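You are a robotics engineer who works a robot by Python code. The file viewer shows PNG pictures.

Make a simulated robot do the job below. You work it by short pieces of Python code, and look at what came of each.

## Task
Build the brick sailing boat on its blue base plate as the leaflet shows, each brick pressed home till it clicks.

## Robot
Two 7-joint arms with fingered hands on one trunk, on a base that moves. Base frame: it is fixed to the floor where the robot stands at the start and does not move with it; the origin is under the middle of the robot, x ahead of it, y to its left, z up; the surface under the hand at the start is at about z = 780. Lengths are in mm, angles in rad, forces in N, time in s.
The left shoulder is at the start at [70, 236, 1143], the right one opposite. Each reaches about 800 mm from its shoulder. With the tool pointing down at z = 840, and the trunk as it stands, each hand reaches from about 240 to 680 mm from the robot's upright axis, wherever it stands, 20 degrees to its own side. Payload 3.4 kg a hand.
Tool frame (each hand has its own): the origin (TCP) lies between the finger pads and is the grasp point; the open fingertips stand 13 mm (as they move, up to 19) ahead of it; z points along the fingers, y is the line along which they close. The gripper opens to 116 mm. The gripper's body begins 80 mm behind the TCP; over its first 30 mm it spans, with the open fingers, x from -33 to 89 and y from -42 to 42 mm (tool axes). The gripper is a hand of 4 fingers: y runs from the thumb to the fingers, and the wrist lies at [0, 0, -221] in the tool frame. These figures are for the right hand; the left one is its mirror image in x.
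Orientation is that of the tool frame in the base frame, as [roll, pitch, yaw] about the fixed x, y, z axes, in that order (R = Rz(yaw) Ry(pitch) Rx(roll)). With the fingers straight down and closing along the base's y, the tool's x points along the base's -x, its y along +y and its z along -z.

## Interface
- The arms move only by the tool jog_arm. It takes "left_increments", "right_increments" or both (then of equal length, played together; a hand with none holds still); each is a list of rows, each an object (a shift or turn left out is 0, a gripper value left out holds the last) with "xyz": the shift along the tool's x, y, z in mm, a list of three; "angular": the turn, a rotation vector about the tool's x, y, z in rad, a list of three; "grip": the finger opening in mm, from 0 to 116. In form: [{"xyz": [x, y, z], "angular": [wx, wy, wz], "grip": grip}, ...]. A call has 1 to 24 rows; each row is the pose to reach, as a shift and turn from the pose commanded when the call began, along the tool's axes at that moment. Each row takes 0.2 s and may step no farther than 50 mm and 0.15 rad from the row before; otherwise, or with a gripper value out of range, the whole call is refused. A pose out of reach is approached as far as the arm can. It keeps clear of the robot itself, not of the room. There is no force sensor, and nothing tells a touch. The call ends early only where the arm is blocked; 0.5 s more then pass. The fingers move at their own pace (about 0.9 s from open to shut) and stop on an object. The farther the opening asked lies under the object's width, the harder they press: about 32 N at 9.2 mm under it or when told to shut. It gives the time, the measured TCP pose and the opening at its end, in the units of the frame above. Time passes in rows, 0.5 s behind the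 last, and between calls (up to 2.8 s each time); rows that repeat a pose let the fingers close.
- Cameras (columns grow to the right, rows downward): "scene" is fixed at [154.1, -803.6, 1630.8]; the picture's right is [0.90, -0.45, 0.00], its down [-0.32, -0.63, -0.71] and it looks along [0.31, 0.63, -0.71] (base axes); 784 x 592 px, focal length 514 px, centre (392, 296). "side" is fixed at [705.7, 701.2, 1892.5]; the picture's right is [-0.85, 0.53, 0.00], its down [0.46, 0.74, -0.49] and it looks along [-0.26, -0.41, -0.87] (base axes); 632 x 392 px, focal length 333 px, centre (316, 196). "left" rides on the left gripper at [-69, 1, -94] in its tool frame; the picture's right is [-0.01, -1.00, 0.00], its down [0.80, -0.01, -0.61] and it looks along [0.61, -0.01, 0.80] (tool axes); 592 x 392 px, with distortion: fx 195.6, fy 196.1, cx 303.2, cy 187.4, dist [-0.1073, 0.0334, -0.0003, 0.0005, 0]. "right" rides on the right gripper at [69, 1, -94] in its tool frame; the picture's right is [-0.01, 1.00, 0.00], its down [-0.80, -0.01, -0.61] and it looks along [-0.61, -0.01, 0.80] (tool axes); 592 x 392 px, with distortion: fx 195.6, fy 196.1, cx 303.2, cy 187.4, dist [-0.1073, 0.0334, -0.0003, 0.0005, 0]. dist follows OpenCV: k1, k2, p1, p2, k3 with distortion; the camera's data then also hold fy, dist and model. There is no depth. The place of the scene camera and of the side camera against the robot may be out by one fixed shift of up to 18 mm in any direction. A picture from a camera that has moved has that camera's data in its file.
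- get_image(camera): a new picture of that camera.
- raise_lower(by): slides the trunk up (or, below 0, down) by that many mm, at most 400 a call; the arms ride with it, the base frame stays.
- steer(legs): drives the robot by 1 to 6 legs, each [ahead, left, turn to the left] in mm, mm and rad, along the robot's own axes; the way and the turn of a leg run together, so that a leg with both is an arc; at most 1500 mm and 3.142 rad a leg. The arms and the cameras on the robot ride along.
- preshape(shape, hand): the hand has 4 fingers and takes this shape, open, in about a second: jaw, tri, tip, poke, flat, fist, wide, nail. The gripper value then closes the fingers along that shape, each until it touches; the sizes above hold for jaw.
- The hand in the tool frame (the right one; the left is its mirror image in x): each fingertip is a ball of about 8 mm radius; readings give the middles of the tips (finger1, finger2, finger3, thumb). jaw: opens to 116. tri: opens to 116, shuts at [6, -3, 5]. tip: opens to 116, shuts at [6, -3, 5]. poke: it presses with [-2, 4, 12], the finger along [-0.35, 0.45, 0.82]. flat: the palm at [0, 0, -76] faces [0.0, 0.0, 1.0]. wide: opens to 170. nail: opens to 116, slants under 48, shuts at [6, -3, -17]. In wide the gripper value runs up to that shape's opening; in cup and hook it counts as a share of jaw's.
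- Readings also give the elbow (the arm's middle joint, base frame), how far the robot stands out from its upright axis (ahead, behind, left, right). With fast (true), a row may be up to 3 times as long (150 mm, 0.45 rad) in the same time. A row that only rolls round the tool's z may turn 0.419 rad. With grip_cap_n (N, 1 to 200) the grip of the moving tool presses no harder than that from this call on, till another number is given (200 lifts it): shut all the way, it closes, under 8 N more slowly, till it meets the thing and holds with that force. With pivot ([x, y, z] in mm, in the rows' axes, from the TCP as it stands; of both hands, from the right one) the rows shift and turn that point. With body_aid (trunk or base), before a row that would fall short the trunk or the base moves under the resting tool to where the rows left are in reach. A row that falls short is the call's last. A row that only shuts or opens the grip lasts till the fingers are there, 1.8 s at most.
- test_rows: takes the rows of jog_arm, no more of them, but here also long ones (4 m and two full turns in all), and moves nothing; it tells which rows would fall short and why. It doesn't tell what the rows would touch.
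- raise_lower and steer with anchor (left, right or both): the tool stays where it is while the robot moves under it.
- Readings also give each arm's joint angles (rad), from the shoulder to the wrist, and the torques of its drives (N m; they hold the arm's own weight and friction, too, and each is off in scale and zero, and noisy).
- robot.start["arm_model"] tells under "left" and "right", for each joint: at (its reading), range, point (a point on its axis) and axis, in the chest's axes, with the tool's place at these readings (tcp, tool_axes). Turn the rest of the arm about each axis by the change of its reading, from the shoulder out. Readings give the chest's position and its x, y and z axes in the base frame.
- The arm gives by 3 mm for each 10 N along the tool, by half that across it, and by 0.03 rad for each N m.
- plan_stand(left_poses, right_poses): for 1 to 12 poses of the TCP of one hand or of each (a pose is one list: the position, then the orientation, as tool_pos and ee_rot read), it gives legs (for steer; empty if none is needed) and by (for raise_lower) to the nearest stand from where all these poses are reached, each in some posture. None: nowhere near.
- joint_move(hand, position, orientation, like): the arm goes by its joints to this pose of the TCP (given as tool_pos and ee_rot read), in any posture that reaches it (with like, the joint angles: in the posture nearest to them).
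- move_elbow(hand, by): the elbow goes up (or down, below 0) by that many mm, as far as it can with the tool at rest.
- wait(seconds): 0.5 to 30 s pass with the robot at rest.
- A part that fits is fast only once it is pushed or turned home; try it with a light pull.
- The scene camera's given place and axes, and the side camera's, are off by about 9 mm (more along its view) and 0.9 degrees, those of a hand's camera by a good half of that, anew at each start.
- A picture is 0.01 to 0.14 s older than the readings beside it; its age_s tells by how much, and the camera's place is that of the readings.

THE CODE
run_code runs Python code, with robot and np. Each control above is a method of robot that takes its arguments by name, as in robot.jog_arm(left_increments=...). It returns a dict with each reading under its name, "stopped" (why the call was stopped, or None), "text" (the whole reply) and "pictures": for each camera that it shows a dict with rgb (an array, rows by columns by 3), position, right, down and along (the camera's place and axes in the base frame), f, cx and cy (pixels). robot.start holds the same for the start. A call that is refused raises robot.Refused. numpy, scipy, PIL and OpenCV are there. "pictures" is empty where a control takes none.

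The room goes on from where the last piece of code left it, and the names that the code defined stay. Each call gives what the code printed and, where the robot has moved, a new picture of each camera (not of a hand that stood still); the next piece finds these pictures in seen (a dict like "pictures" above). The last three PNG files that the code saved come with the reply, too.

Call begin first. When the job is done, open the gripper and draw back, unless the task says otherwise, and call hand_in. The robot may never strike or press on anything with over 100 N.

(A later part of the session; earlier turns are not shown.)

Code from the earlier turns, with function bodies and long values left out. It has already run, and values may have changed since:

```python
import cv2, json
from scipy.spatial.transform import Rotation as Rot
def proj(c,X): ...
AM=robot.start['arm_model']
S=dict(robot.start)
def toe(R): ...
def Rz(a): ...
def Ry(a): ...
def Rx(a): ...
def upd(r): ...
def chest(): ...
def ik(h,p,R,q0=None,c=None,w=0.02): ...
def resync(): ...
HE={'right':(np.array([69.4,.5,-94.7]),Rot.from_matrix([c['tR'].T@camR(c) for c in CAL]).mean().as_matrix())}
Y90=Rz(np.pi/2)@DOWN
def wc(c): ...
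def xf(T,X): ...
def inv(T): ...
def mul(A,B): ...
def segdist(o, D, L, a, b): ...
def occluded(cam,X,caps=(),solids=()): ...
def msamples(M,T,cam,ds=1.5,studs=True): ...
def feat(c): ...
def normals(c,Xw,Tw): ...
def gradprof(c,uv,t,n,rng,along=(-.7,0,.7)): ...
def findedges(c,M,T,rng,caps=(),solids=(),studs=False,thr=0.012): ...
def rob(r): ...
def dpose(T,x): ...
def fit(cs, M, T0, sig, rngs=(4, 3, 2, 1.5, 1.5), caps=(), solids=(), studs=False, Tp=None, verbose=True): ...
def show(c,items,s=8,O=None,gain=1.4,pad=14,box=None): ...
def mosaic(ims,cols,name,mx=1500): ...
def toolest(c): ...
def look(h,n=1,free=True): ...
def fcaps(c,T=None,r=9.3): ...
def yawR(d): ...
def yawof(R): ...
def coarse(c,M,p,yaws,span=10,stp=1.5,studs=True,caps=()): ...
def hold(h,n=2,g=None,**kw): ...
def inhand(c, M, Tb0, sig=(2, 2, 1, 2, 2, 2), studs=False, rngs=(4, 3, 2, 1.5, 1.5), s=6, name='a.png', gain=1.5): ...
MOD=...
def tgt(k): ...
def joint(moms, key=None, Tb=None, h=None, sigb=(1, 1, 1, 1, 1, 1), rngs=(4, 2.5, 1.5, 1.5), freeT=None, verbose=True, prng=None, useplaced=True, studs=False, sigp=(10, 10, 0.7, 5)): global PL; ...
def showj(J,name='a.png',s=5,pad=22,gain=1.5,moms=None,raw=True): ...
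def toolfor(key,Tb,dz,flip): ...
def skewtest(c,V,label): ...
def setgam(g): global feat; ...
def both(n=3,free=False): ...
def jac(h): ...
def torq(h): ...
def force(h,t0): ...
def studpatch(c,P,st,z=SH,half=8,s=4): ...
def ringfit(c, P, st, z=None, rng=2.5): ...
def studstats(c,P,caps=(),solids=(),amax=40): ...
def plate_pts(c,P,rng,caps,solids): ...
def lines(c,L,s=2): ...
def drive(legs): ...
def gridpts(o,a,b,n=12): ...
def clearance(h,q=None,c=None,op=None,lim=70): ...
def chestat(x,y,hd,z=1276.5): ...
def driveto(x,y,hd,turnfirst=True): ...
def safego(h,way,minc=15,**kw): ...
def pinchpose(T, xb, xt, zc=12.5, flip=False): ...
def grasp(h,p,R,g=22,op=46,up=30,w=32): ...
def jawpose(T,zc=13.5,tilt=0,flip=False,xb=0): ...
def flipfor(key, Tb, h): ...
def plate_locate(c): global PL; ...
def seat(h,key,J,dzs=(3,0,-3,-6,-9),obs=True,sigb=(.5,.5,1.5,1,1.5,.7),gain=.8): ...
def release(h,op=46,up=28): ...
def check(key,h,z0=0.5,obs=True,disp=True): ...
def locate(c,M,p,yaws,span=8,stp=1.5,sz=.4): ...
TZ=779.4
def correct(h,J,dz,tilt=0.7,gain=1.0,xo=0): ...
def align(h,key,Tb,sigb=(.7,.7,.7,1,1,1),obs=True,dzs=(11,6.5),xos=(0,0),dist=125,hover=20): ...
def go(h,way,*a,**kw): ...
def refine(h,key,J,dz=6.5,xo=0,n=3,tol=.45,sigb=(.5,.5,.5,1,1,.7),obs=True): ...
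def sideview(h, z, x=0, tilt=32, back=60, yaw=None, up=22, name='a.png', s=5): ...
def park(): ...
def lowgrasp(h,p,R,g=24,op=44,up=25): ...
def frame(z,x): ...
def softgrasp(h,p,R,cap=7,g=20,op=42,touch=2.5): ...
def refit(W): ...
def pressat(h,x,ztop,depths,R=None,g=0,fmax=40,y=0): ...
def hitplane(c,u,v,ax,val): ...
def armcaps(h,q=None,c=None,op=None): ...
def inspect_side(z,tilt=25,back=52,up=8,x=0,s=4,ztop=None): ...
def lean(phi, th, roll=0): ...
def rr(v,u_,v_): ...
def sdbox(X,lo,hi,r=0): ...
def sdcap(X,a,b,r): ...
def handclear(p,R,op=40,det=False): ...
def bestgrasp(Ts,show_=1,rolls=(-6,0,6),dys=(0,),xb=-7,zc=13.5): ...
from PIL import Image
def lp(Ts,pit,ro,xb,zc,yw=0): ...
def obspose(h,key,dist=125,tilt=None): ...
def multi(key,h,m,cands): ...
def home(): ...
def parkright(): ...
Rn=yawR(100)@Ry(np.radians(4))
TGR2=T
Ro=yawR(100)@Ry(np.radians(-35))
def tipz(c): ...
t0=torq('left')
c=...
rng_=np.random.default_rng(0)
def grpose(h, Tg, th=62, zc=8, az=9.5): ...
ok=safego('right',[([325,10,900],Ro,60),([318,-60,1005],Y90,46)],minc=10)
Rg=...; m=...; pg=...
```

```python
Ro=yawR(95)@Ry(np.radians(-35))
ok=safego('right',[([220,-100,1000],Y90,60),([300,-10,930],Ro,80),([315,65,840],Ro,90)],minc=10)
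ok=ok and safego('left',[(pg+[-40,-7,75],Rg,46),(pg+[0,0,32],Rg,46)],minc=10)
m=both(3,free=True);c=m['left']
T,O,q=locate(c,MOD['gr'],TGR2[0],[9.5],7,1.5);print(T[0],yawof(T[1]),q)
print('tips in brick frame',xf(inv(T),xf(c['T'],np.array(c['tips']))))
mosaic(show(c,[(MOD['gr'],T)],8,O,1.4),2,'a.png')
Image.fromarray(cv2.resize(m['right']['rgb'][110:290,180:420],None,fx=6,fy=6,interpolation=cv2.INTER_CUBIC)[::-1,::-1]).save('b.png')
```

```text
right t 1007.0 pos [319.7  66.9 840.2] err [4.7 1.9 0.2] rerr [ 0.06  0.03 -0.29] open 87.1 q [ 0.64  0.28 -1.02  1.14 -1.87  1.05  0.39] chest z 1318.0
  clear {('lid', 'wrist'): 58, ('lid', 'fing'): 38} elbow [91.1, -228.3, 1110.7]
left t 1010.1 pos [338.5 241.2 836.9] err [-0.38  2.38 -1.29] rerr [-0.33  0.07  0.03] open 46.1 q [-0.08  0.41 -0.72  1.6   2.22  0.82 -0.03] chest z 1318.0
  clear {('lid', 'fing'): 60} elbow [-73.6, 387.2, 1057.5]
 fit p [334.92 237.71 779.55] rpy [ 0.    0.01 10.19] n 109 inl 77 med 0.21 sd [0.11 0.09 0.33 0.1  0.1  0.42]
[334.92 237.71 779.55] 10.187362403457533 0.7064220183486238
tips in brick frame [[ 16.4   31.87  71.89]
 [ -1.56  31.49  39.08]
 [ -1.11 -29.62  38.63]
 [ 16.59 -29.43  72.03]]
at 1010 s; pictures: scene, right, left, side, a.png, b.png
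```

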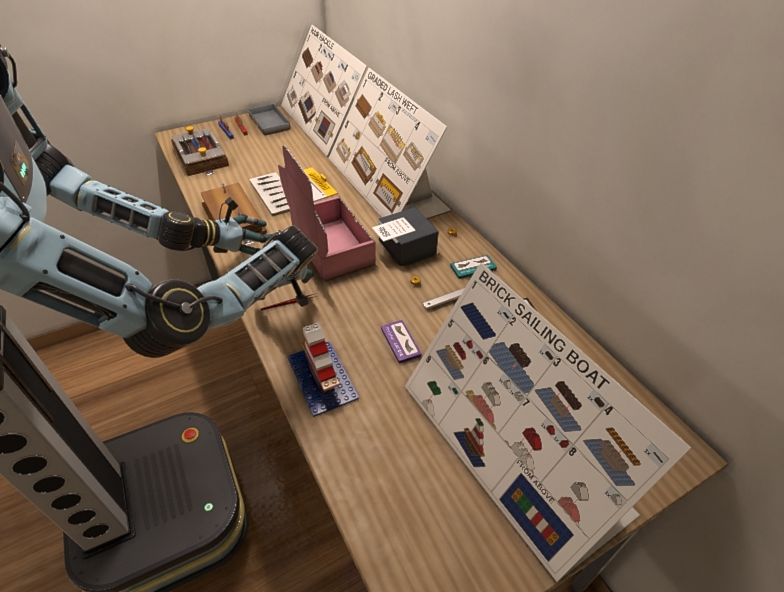

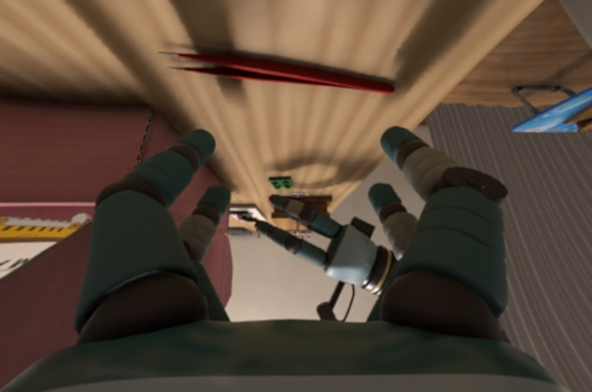

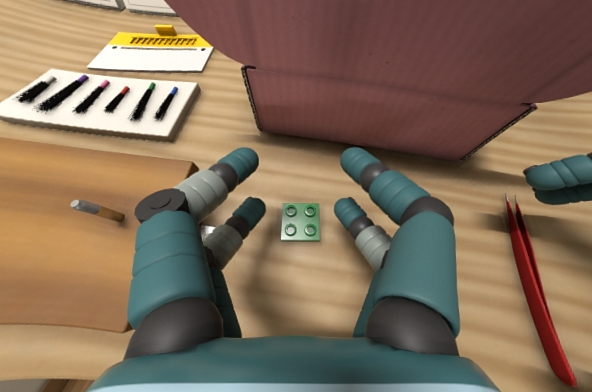

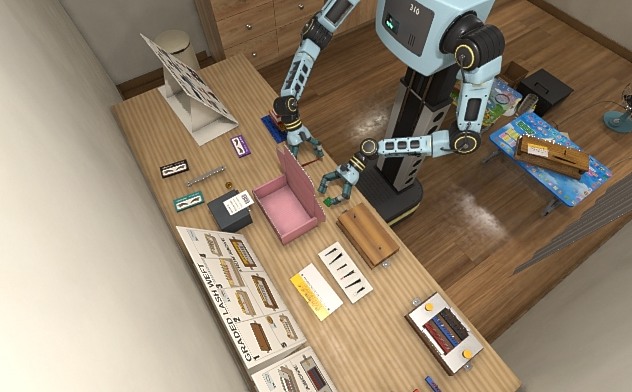

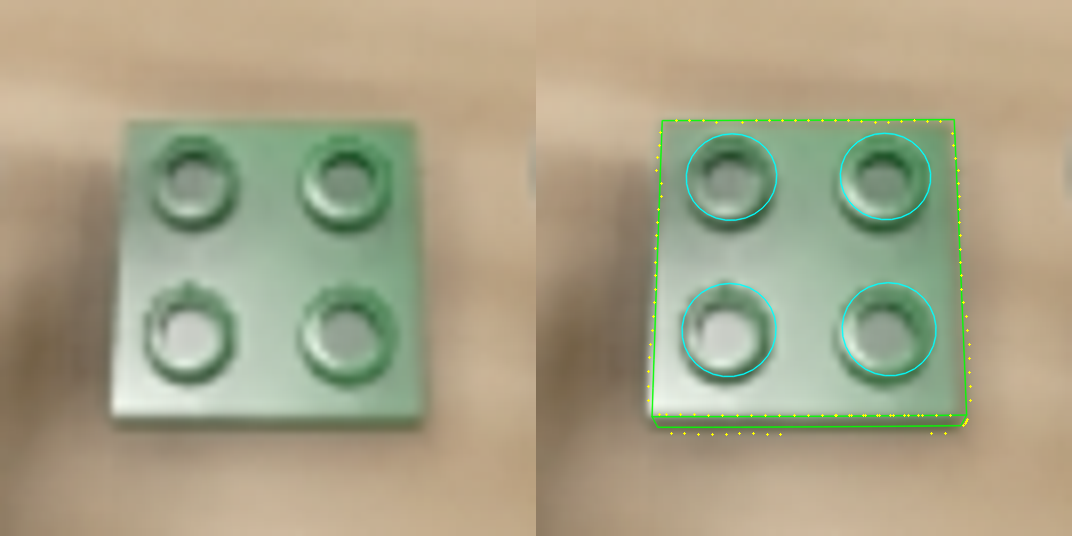

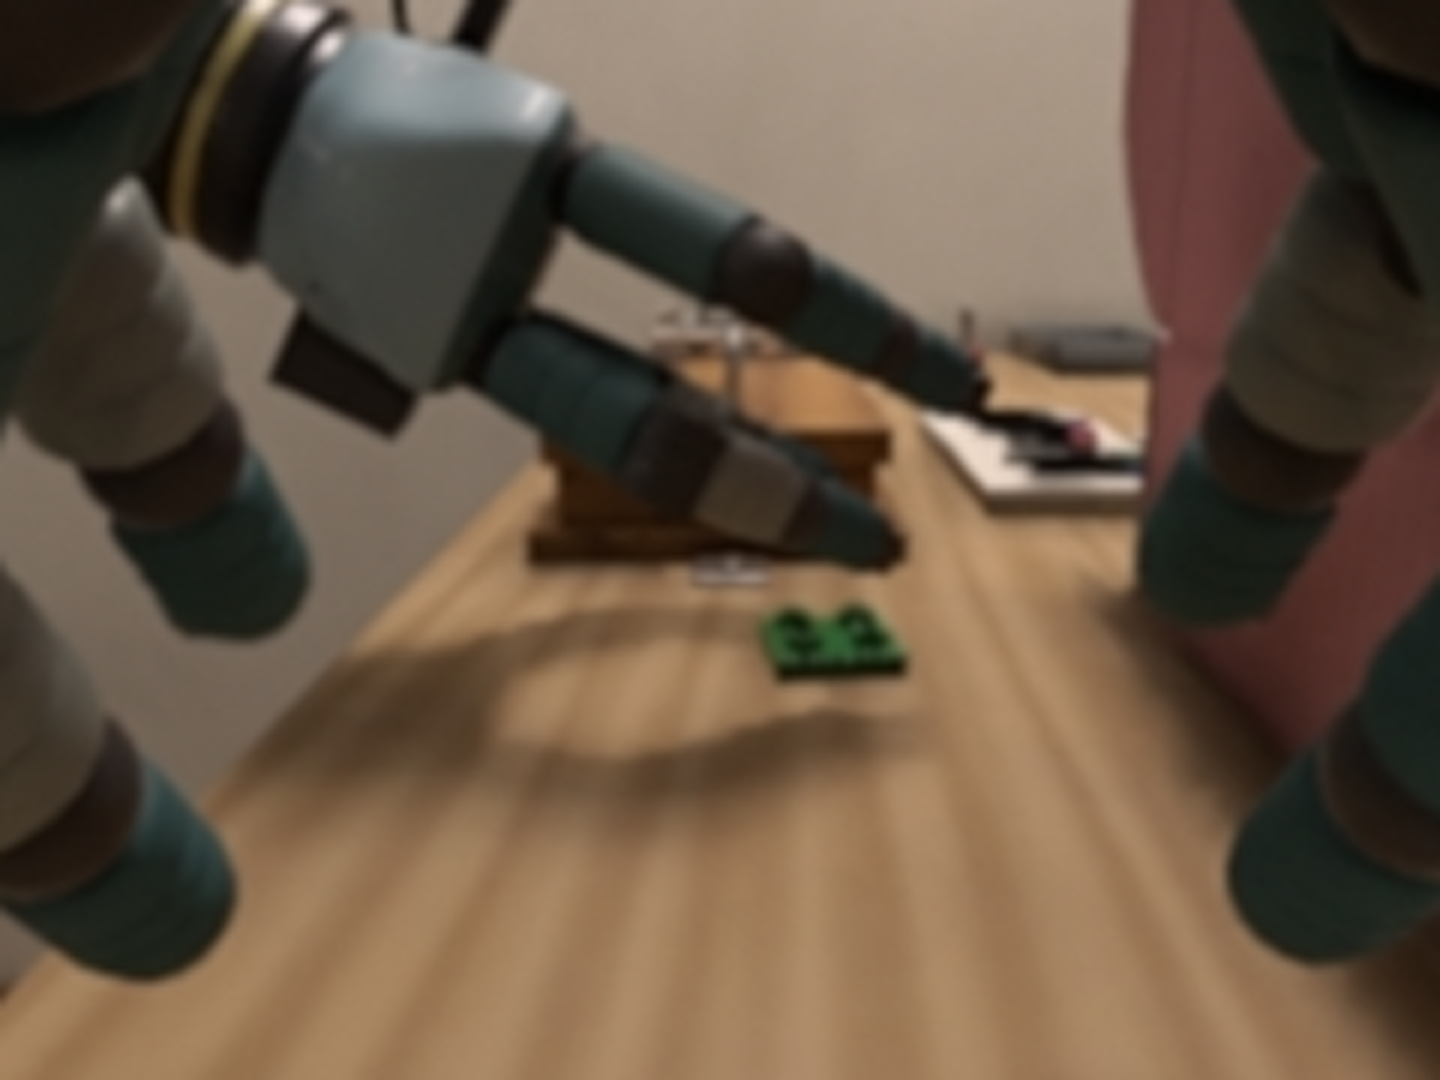

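```python
T=(np.array([334.9,237.8,779.3]),Rz(np.radians(10)))
pg,Rg=grpose('left',T,th=62,az=10);pg=pg+T[1]@[.7,0,0]
go('left',[(pg+[0,0,12],Rg,42)],quiet=True,step=8);c=look('left',2);go('left',[(pg+[0,0,5],Rg)],quiet=True,step=3);c=look('left',2);t0=torq('left')
for dz in (3,2,1,0,-1,-2,-3,-4):
    r=go('left',[(pg+[0,0,dz],Rg)],quiet=True,step=1.5);c=look('left',1,False);F=force('left',t0)
    print(dz,'tool dz %.1f'%(c['T'][0][2]-pg[2]),'ball z',tipz(c)[1:3],'F',F)
    if F[2]>3 or r['stopped']: break
m=both(3);c=m['left']
T2,O,q=locate(c,MOD['gr'],T[0],[10],3,1);print(T2[0],yawof(T2[1]),q)
print('tips in brick frame',xf(inv(T2),xf(c['T'],np.array(c['tips'])))[1:3])
Image.fromarray(cv2.resize(c['rgb'][130:290,190:410],None,fx=6,fy=6,interpolation=cv2.INTER_CUBIC)).save('a.png')
Image.fromarray(cv2.resize(m['right']['rgb'][140:240,240:390],None,fx=9,fy=9,interpolation=cv2.INTER_CUBIC)[::-1,::-1]).save('b.png')
```

```text
3 tool dz 3.1 ball z [10.08 11.22] F [-1.34  0.26  0.94]
2 tool dz 2.7 ball z [ 9.62 10.82] F [ 1.06 -0.16 -0.33]
1 tool dz 1.7 ball z [8.61 9.74] F [ 1.05  0.01 -0.11]
0 tool dz 0.6 ball z [7.55 8.71] F [-0.33 -1.05  0.4 ]
-1 tool dz 0.6 ball z [7.57 8.69] F [ 0.83 -0.78 -0.29]
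-2 tool dz 0.1 ball z [7.05 8.07] F [-1.59  0.47  3.9 ]
 fit p [334.33 238.31 779.46] rpy [0.   0.02 9.4 ] n 113 inl 79 med 0.21 sd [0.1  0.07 0.27 0.1  0.1  0.33]
[334.33 238.31 779.46] 9.401980535864483 0.6991150442477876
tips in brick frame [[  1.28  28.26   6.99]
 [  0.92 -29.35   8.02]]
at 1015 s; pictures: scene, left, side, a.png, b.png
```

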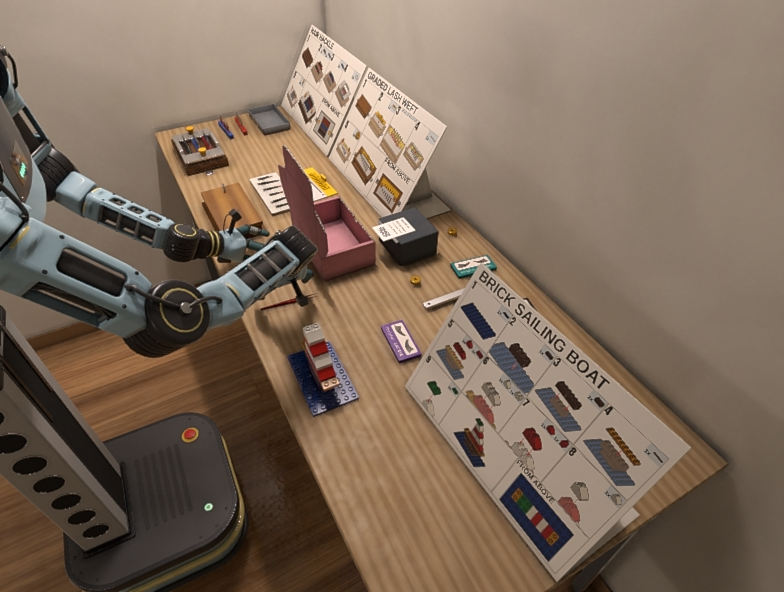

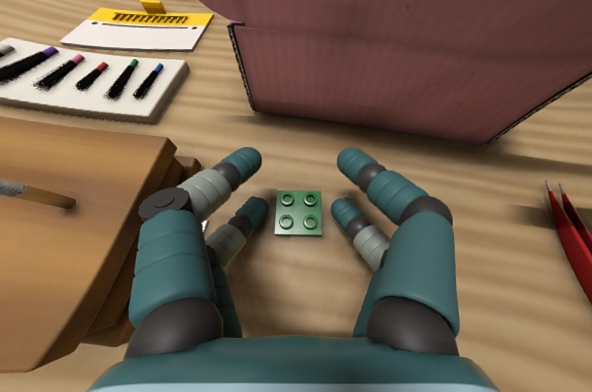

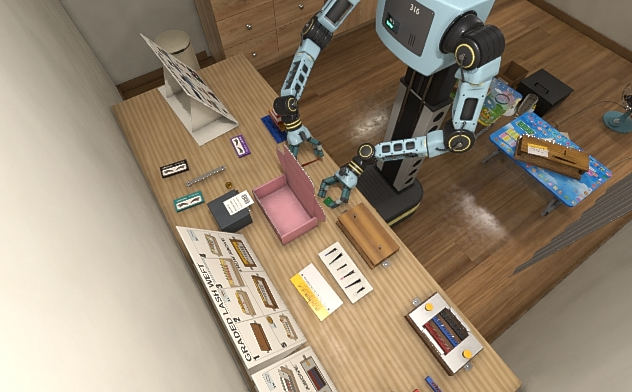

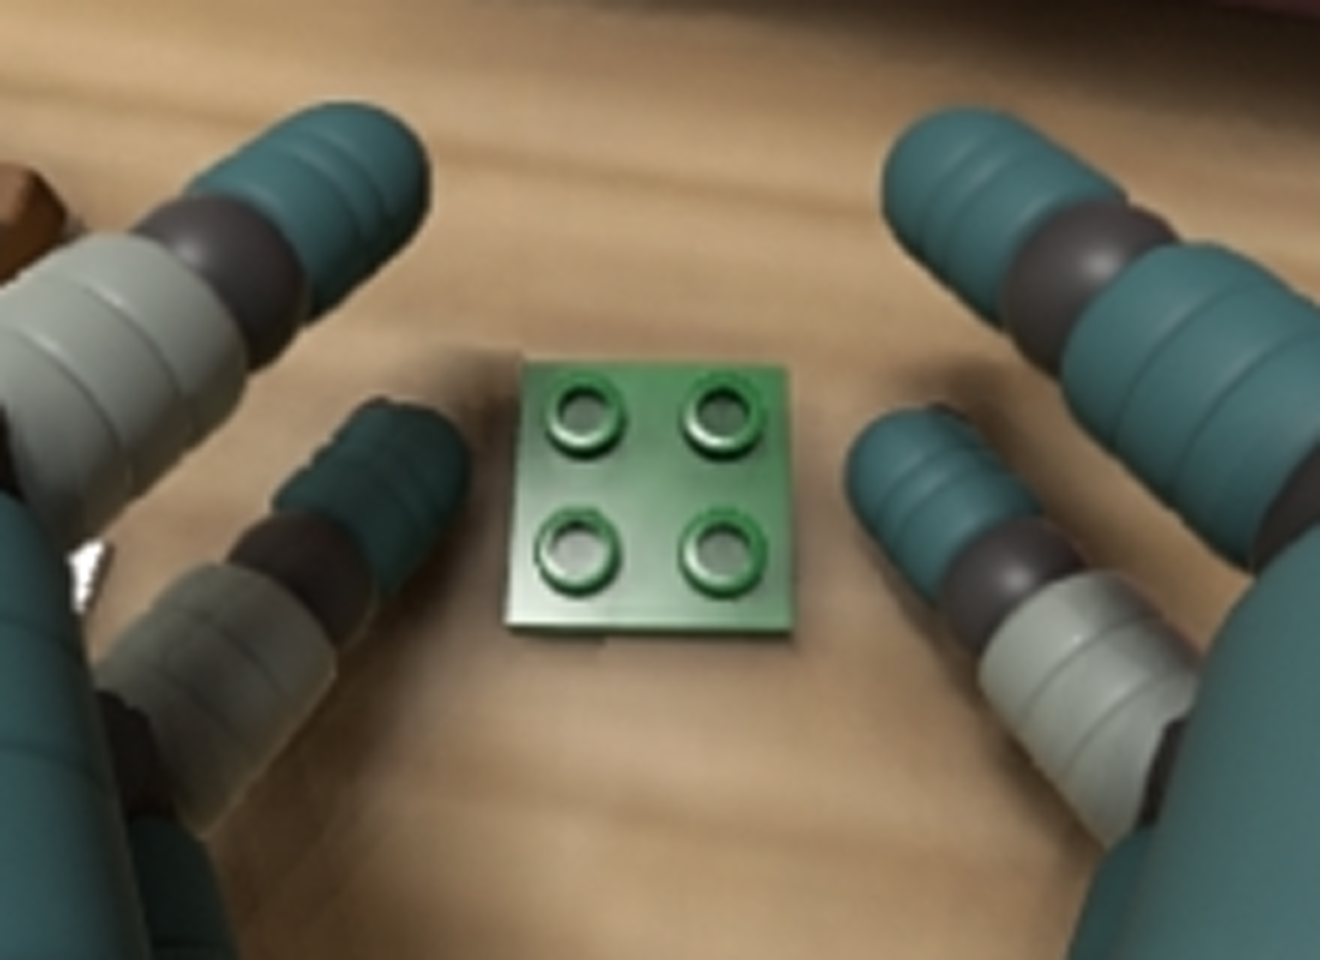

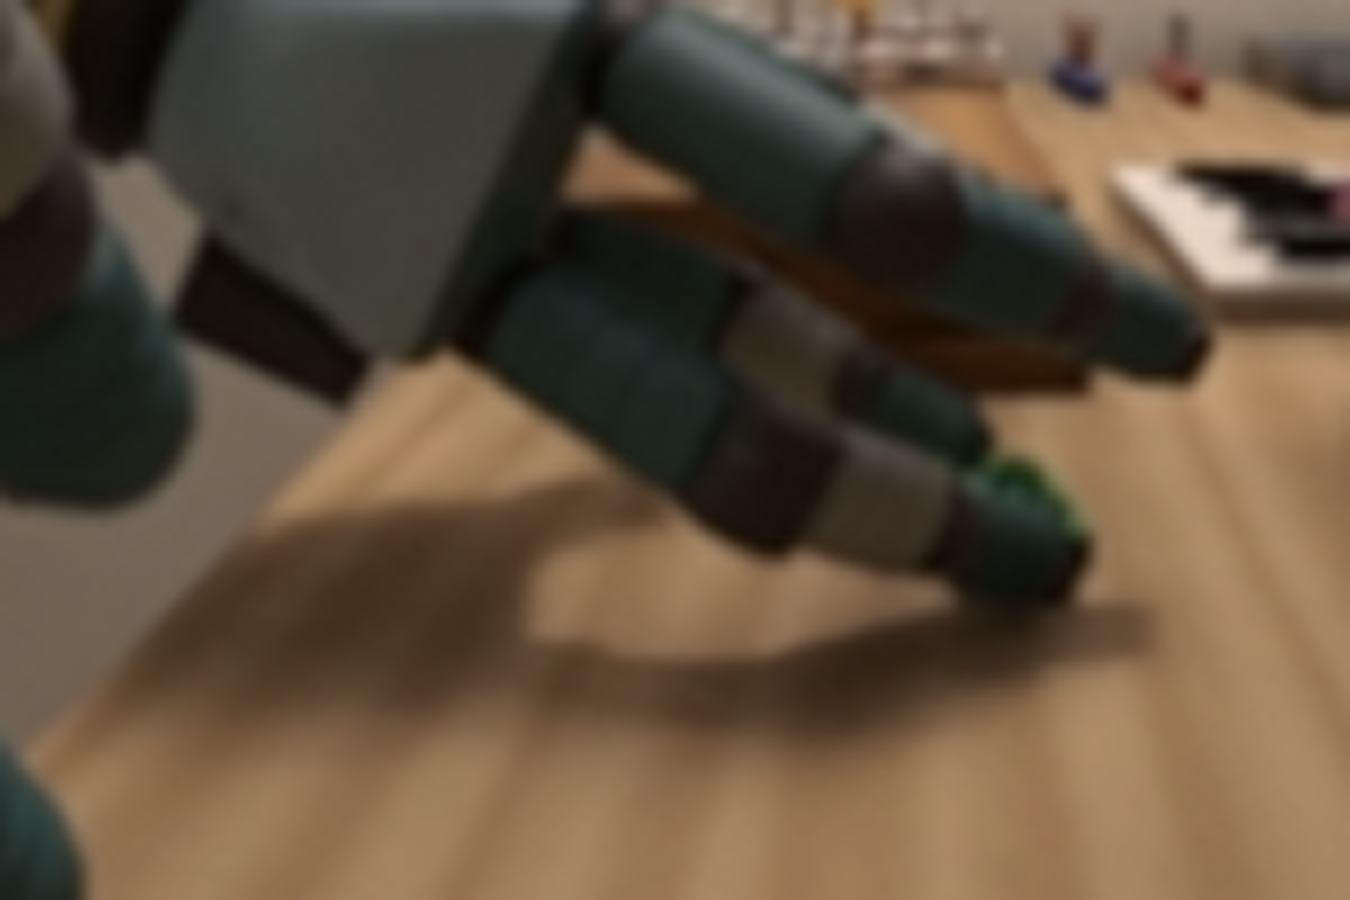

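```python
go('left',[(None,None,37)],quiet=True,grip_cap_n=7);go('left',[(None,None,20)]*4,quiet=True)
c=look('left',2,False);print('open',S['left_opening'],np.array(c['tips']).tolist(),force('left',t0),tipz(c)[1:3]);Tt=c['T'];c0=c
go('left',[(pg+[0,0,6],Rg)],quiet=True,step=1.5)
m=both(3);c=m['left'];print('open',S['left_opening'],np.array(c['tips']).tolist())
Tb=inhand(c,MOD['gr'],mul(inv(Tt),T2),sig=(2,2,2,4,4,4),s=8);print(Tb[0],np.degrees(toe(mul(c['T'],Tb)[1])),mul(c['T'],Tb)[0])
print('tips in brick frame',xf(inv(Tb),np.array(c['tips']))[1:3])
Image.fromarray(np.hstack([cv2.resize(x['rgb'][160:270,240:360],None,fx=6,fy=6,interpolation=cv2.INTER_CUBIC) for x in (c0,c)])).save('c.png')
Image.fromarray(cv2.resize(m['right']['rgb'][140:240,240:390],None,fx=9,fy=9,interpolation=cv2.INTER_CUBIC)[::-1,::-1]).save('b.png')
```

```text
open 20.3 [[-19.1, 17.8, 5.0], [18.8, 20.3, 6.2], [18.9, -20.5, 5.9], [-19.0, -17.8, 4.3]] [ 0.18 -0.94  5.55] [8.22 8.23]
open 19.3 [[-19.1, 17.8, 5.0], [19.6, 15.9, 4.0], [18.8, -14.6, 3.9], [-19.0, -17.8, 4.3]]
 fit p [-29.07   0.2   -6.87] rpy [ 1.09 67.02  1.74] n 72 inl 68 med 0.05 sd [0.51 0.36 0.54 1.51 0.86 1.55]
[29.07  0.2   6.87] [-0.27  4.95 10.58] [333.78 237.87 784.69]
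tips in brick frame [[  1.24  15.6    9.98]
 [  1.1  -14.91  10.49]]
at 1021 s; pictures: scene, left, side, a.png, c.png, b.png
```

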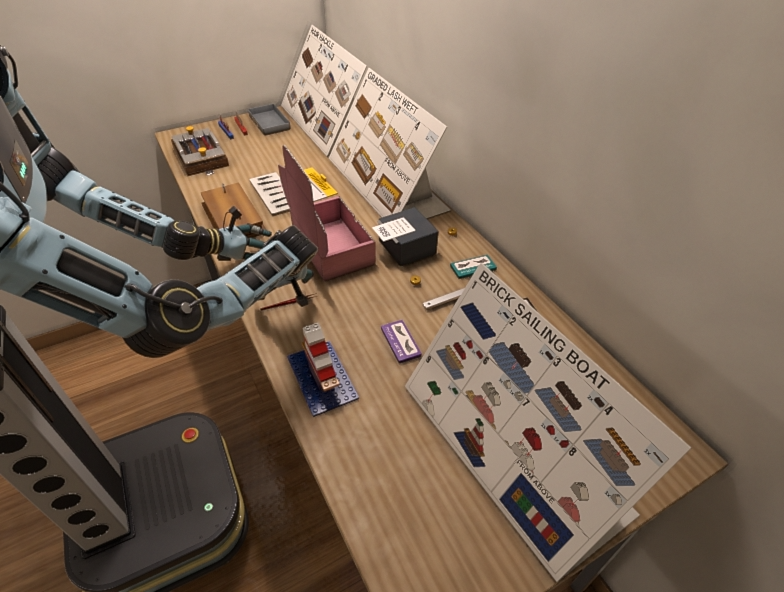

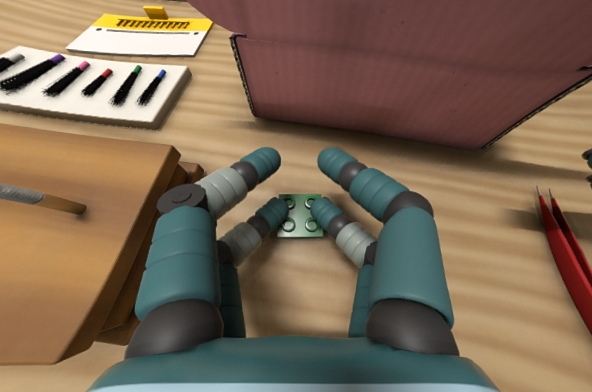

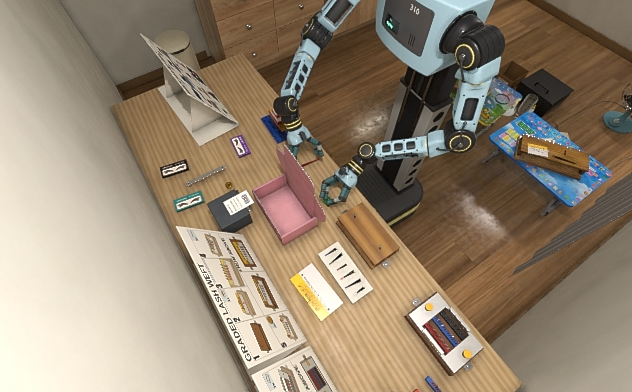

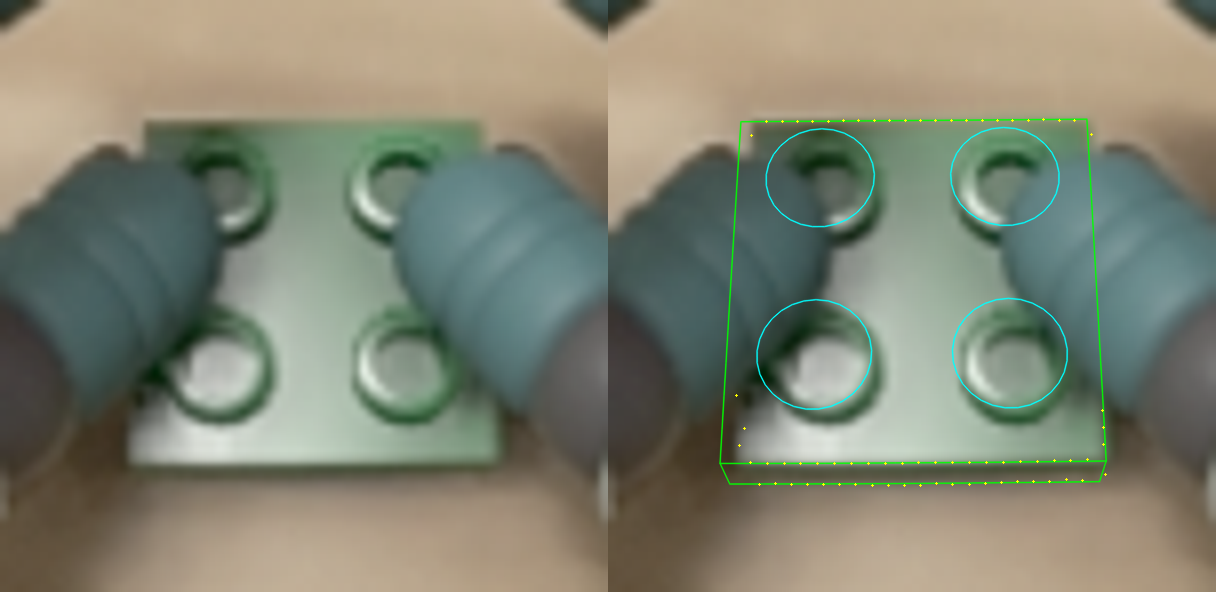

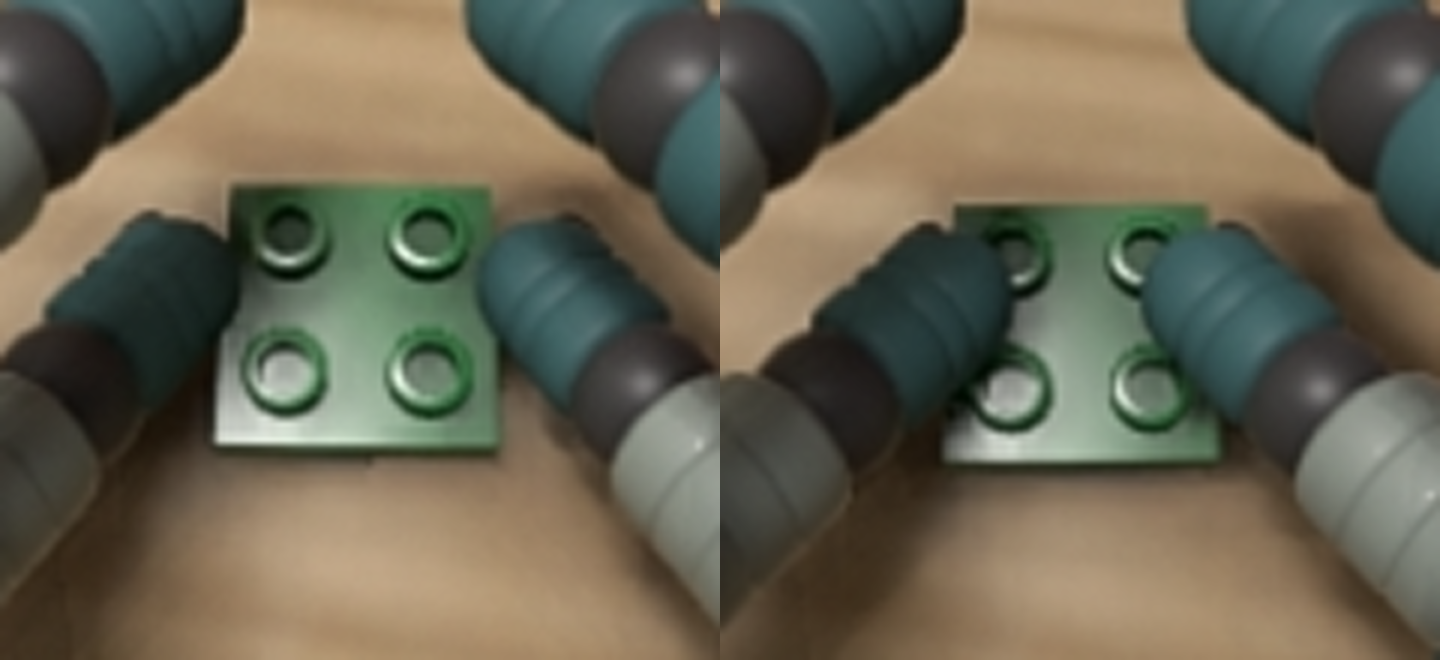

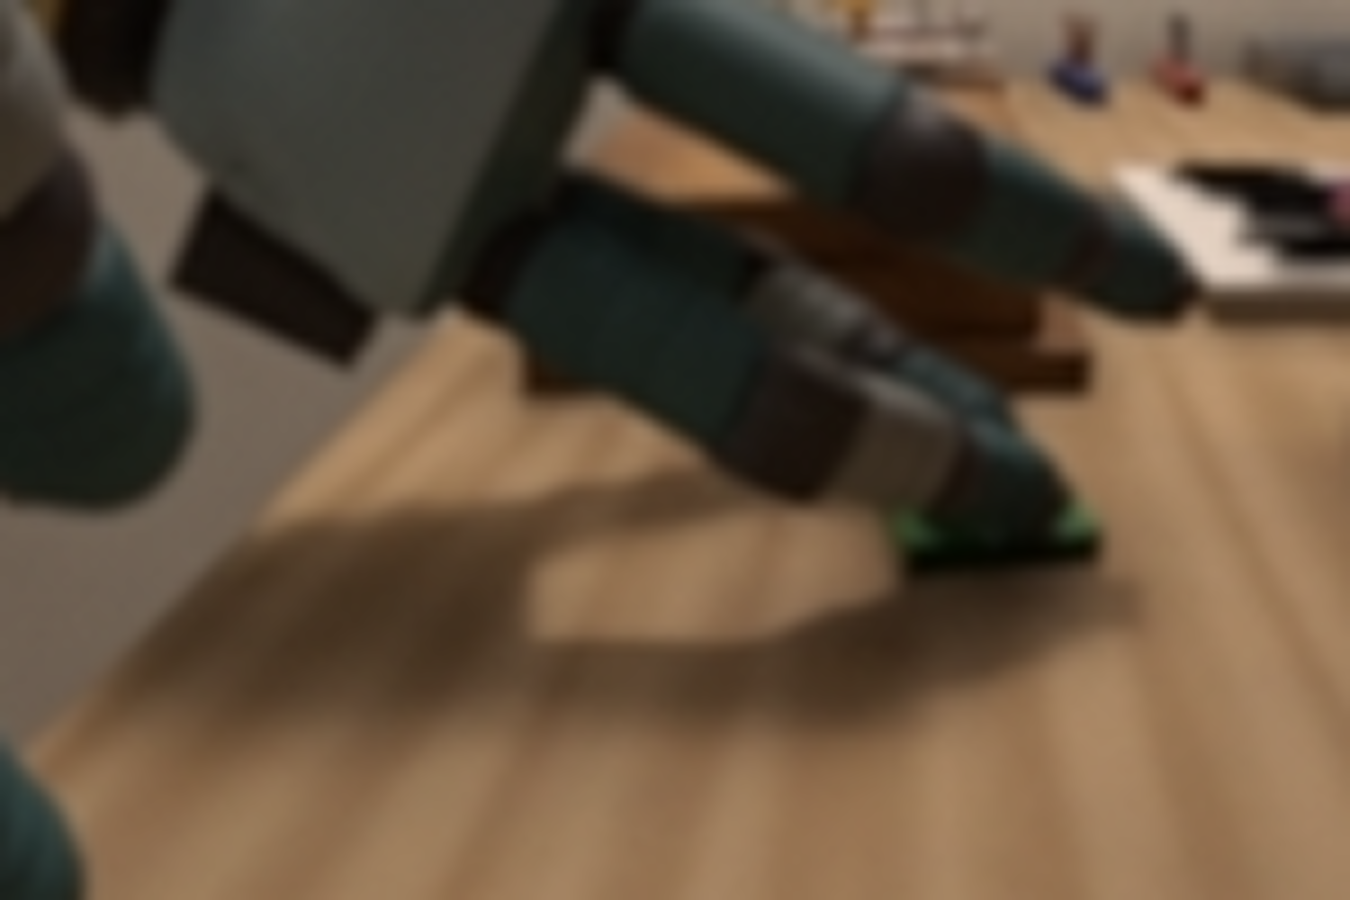

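```python
def tabfit(c,p,yaw,span=4):
    T,O,q=locate(c,MOD['gr'],p,[yaw],span,1);print('  plate',T[0],round(yawof(T[1]),1),round(q,2));return T,O
print(force('left',t0),tipz(look('left',1,False))[1:3])
zc=8+5.0
for zc in (13,12,11):
    p_,R_=grpose('left',T,th=62,az=10,zc=zc);p_=p_+T[1]@[.7,0,0]
    go('left',[(p_,R_)],quiet=True,step=1.5);F=force('left',t0);print(zc,F,tipz(look('left',1,False))[1:3])
    if F[2]>1.8: break
Tn=(np.array([305,236,779.3]),Rz(np.radians(6)))
p_,R_=grpose('left',Tn,th=62,az=6,zc=zc);go('left',[(p_,R_)],quiet=True,step=4,astep=.02)
m=both(3);c=m['left'];print(tipz(c)[1:3],force('left',t0))
T3,O=tabfit(c,Tn[0],6);print('tips in brick frame',xf(inv(T3),xf(c['T'],np.array(c['tips'])))[1:3])
Image.fromarray(cv2.resize(c['rgb'],None,fx=2.4,fy=2.4,interpolation=cv2.INTER_CUBIC)).save('a.png')
```

```text
[-0.62  0.1   0.29] [15.06 15.72]
13 [-0.38  0.06  0.01] [14.2  13.57]
12 [-1.78  0.17  3.64] [13.09 12.36]
[12.48 12.84] [ 5.66 -1.41 -0.59]
 fit p [307.32 236.39 779.38] rpy [0.   0.02 5.46] n 82 inl 65 med 0.24 sd [0.12 0.11 0.31 0.1  0.1  0.35]
  plate [307.32 236.39 779.38] 5.5 0.79
tips in brick frame [[ -1.74  18.99  12.5 ]
 [ -1.38 -17.91  12.85]]
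at 1025 s; pictures: scene, left, side, a.png
```

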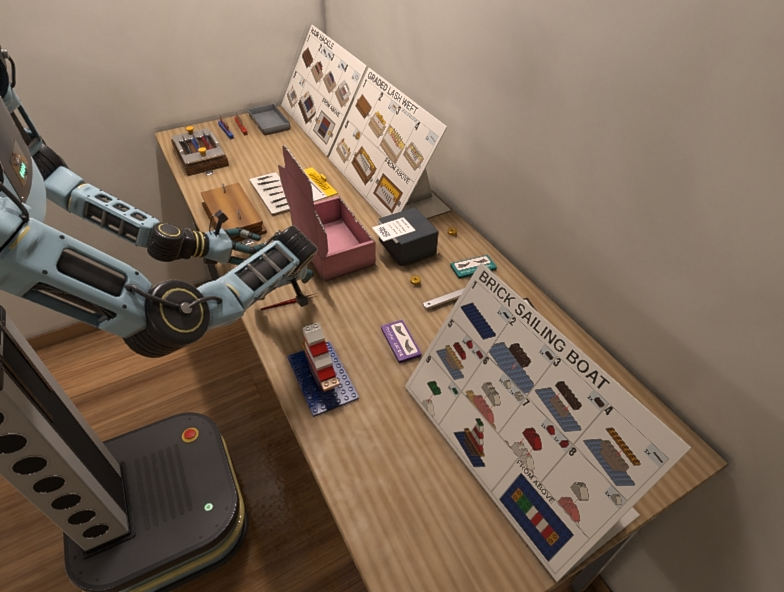

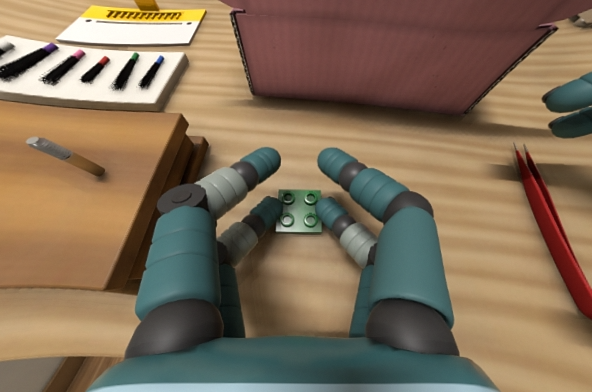

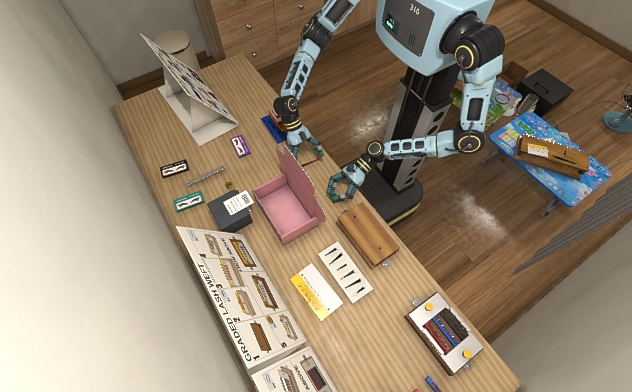

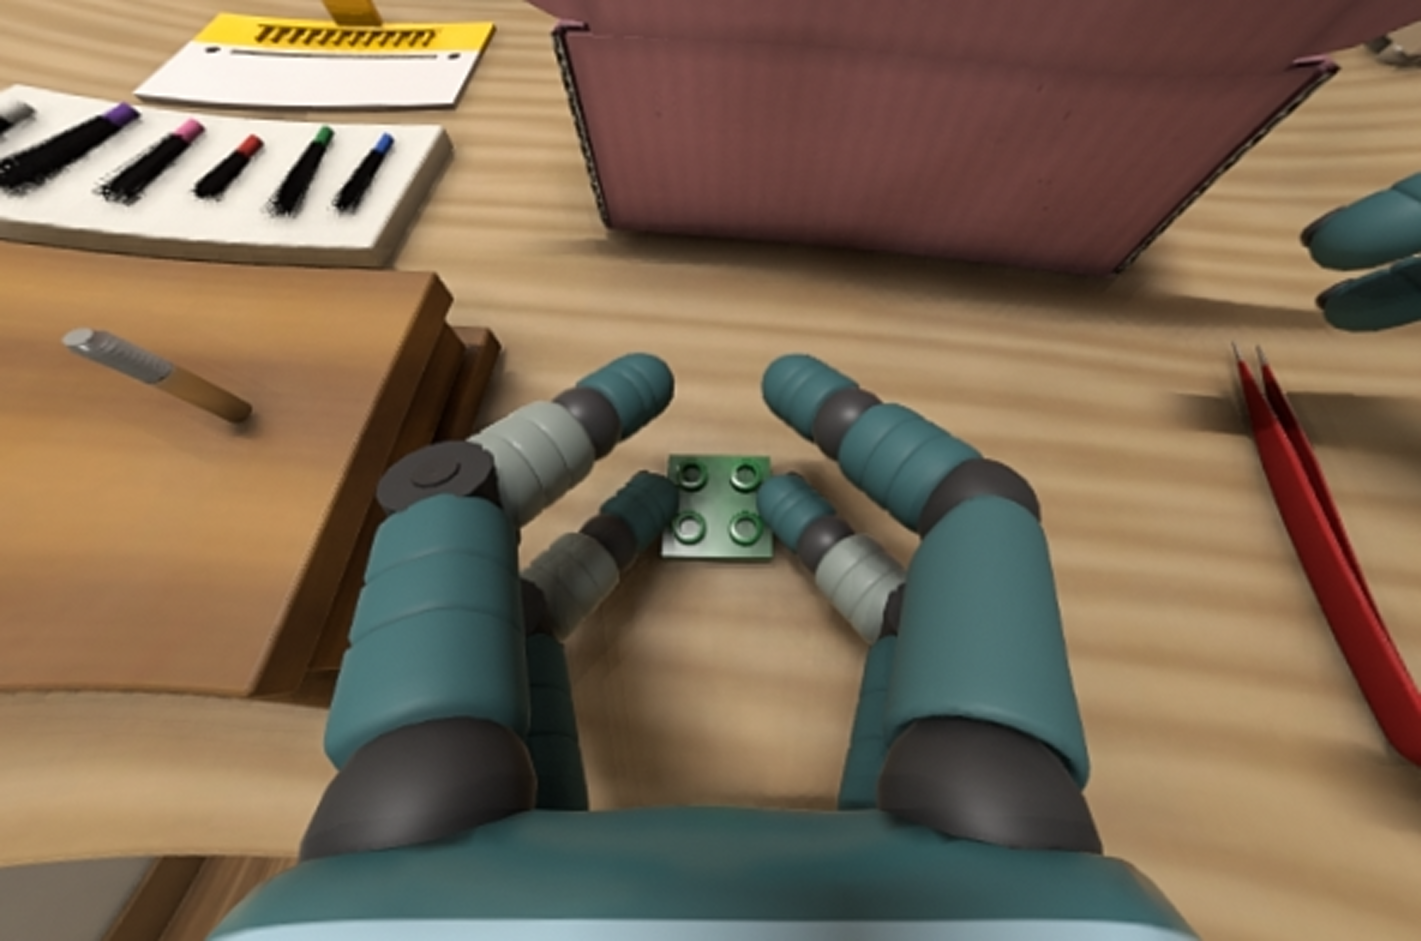

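```python
Tn=(np.array([246,218,779.3]),Rz(0))
p_,R_=grpose('left',Tn,th=62,az=0,zc=zc);go('left',[(p_,R_)],quiet=True,step=4,astep=.02)
m=both(3);c=m['left'];print(tipz(c)[1:3],force('left',t0))
T3,O=tabfit(c,Tn[0],0);print('tips in brick frame',xf(inv(T3),xf(c['T'],np.array(c['tips'])))[1:3])
def topview(c,x0,x1,y0,y1,z=TZ,s=6):
    # orthographic resample: up = +x, left = +y
    X,Y=np.meshgrid(np.arange(x1,x0,-1/s),np.arange(y1,y0,-1/s),indexing='ij')
    uv=proj(c,np.c_[X.ravel(),Y.ravel(),np.full(X.size,z)]).reshape(*X.shape,2).astype(np.float32)
    return cv2.remap(c['rgb'],uv[...,0]-.5,uv[...,1]-.5,cv2.INTER_CUBIC)
im=topview(c,195,275,98,338,s=6).copy()
for x in range(200,275,10): cv2.line(im,(0,(275-x)*6),(30,(275-x)*6),(255,255,0),1);cv2.putText(im,str(x),(32,(275-x)*6+4),0,.45,(255,255,0));cv2.line(im,(700,(275-x)*6),(712,(275-x)*6),(255,255,0),1)
Image.fromarray(im).save('b.png')
Image.fromarray(cv2.resize(c['rgb'],None,fx=2.4,fy=2.4,interpolation=cv2.INTER_CUBIC)).save('a.png')
```

```text
[12.96 13.33] [10.75 -3.45 -3.62]
 fit p [247.94 216.56 779.29] rpy [-0.    0.02  1.94] n 78 inl 59 med 0.22 sd [0.12 0.13 0.32 0.1  0.1  0.36]
  plate [247.94 216.56 779.29] 1.9 0.76
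tips in brick frame [[ -1.33  18.23  13.07]
 [ -2.26 -17.06  13.44]]
at 1029 s; pictures: scene, left, side, b.png, a.png
```

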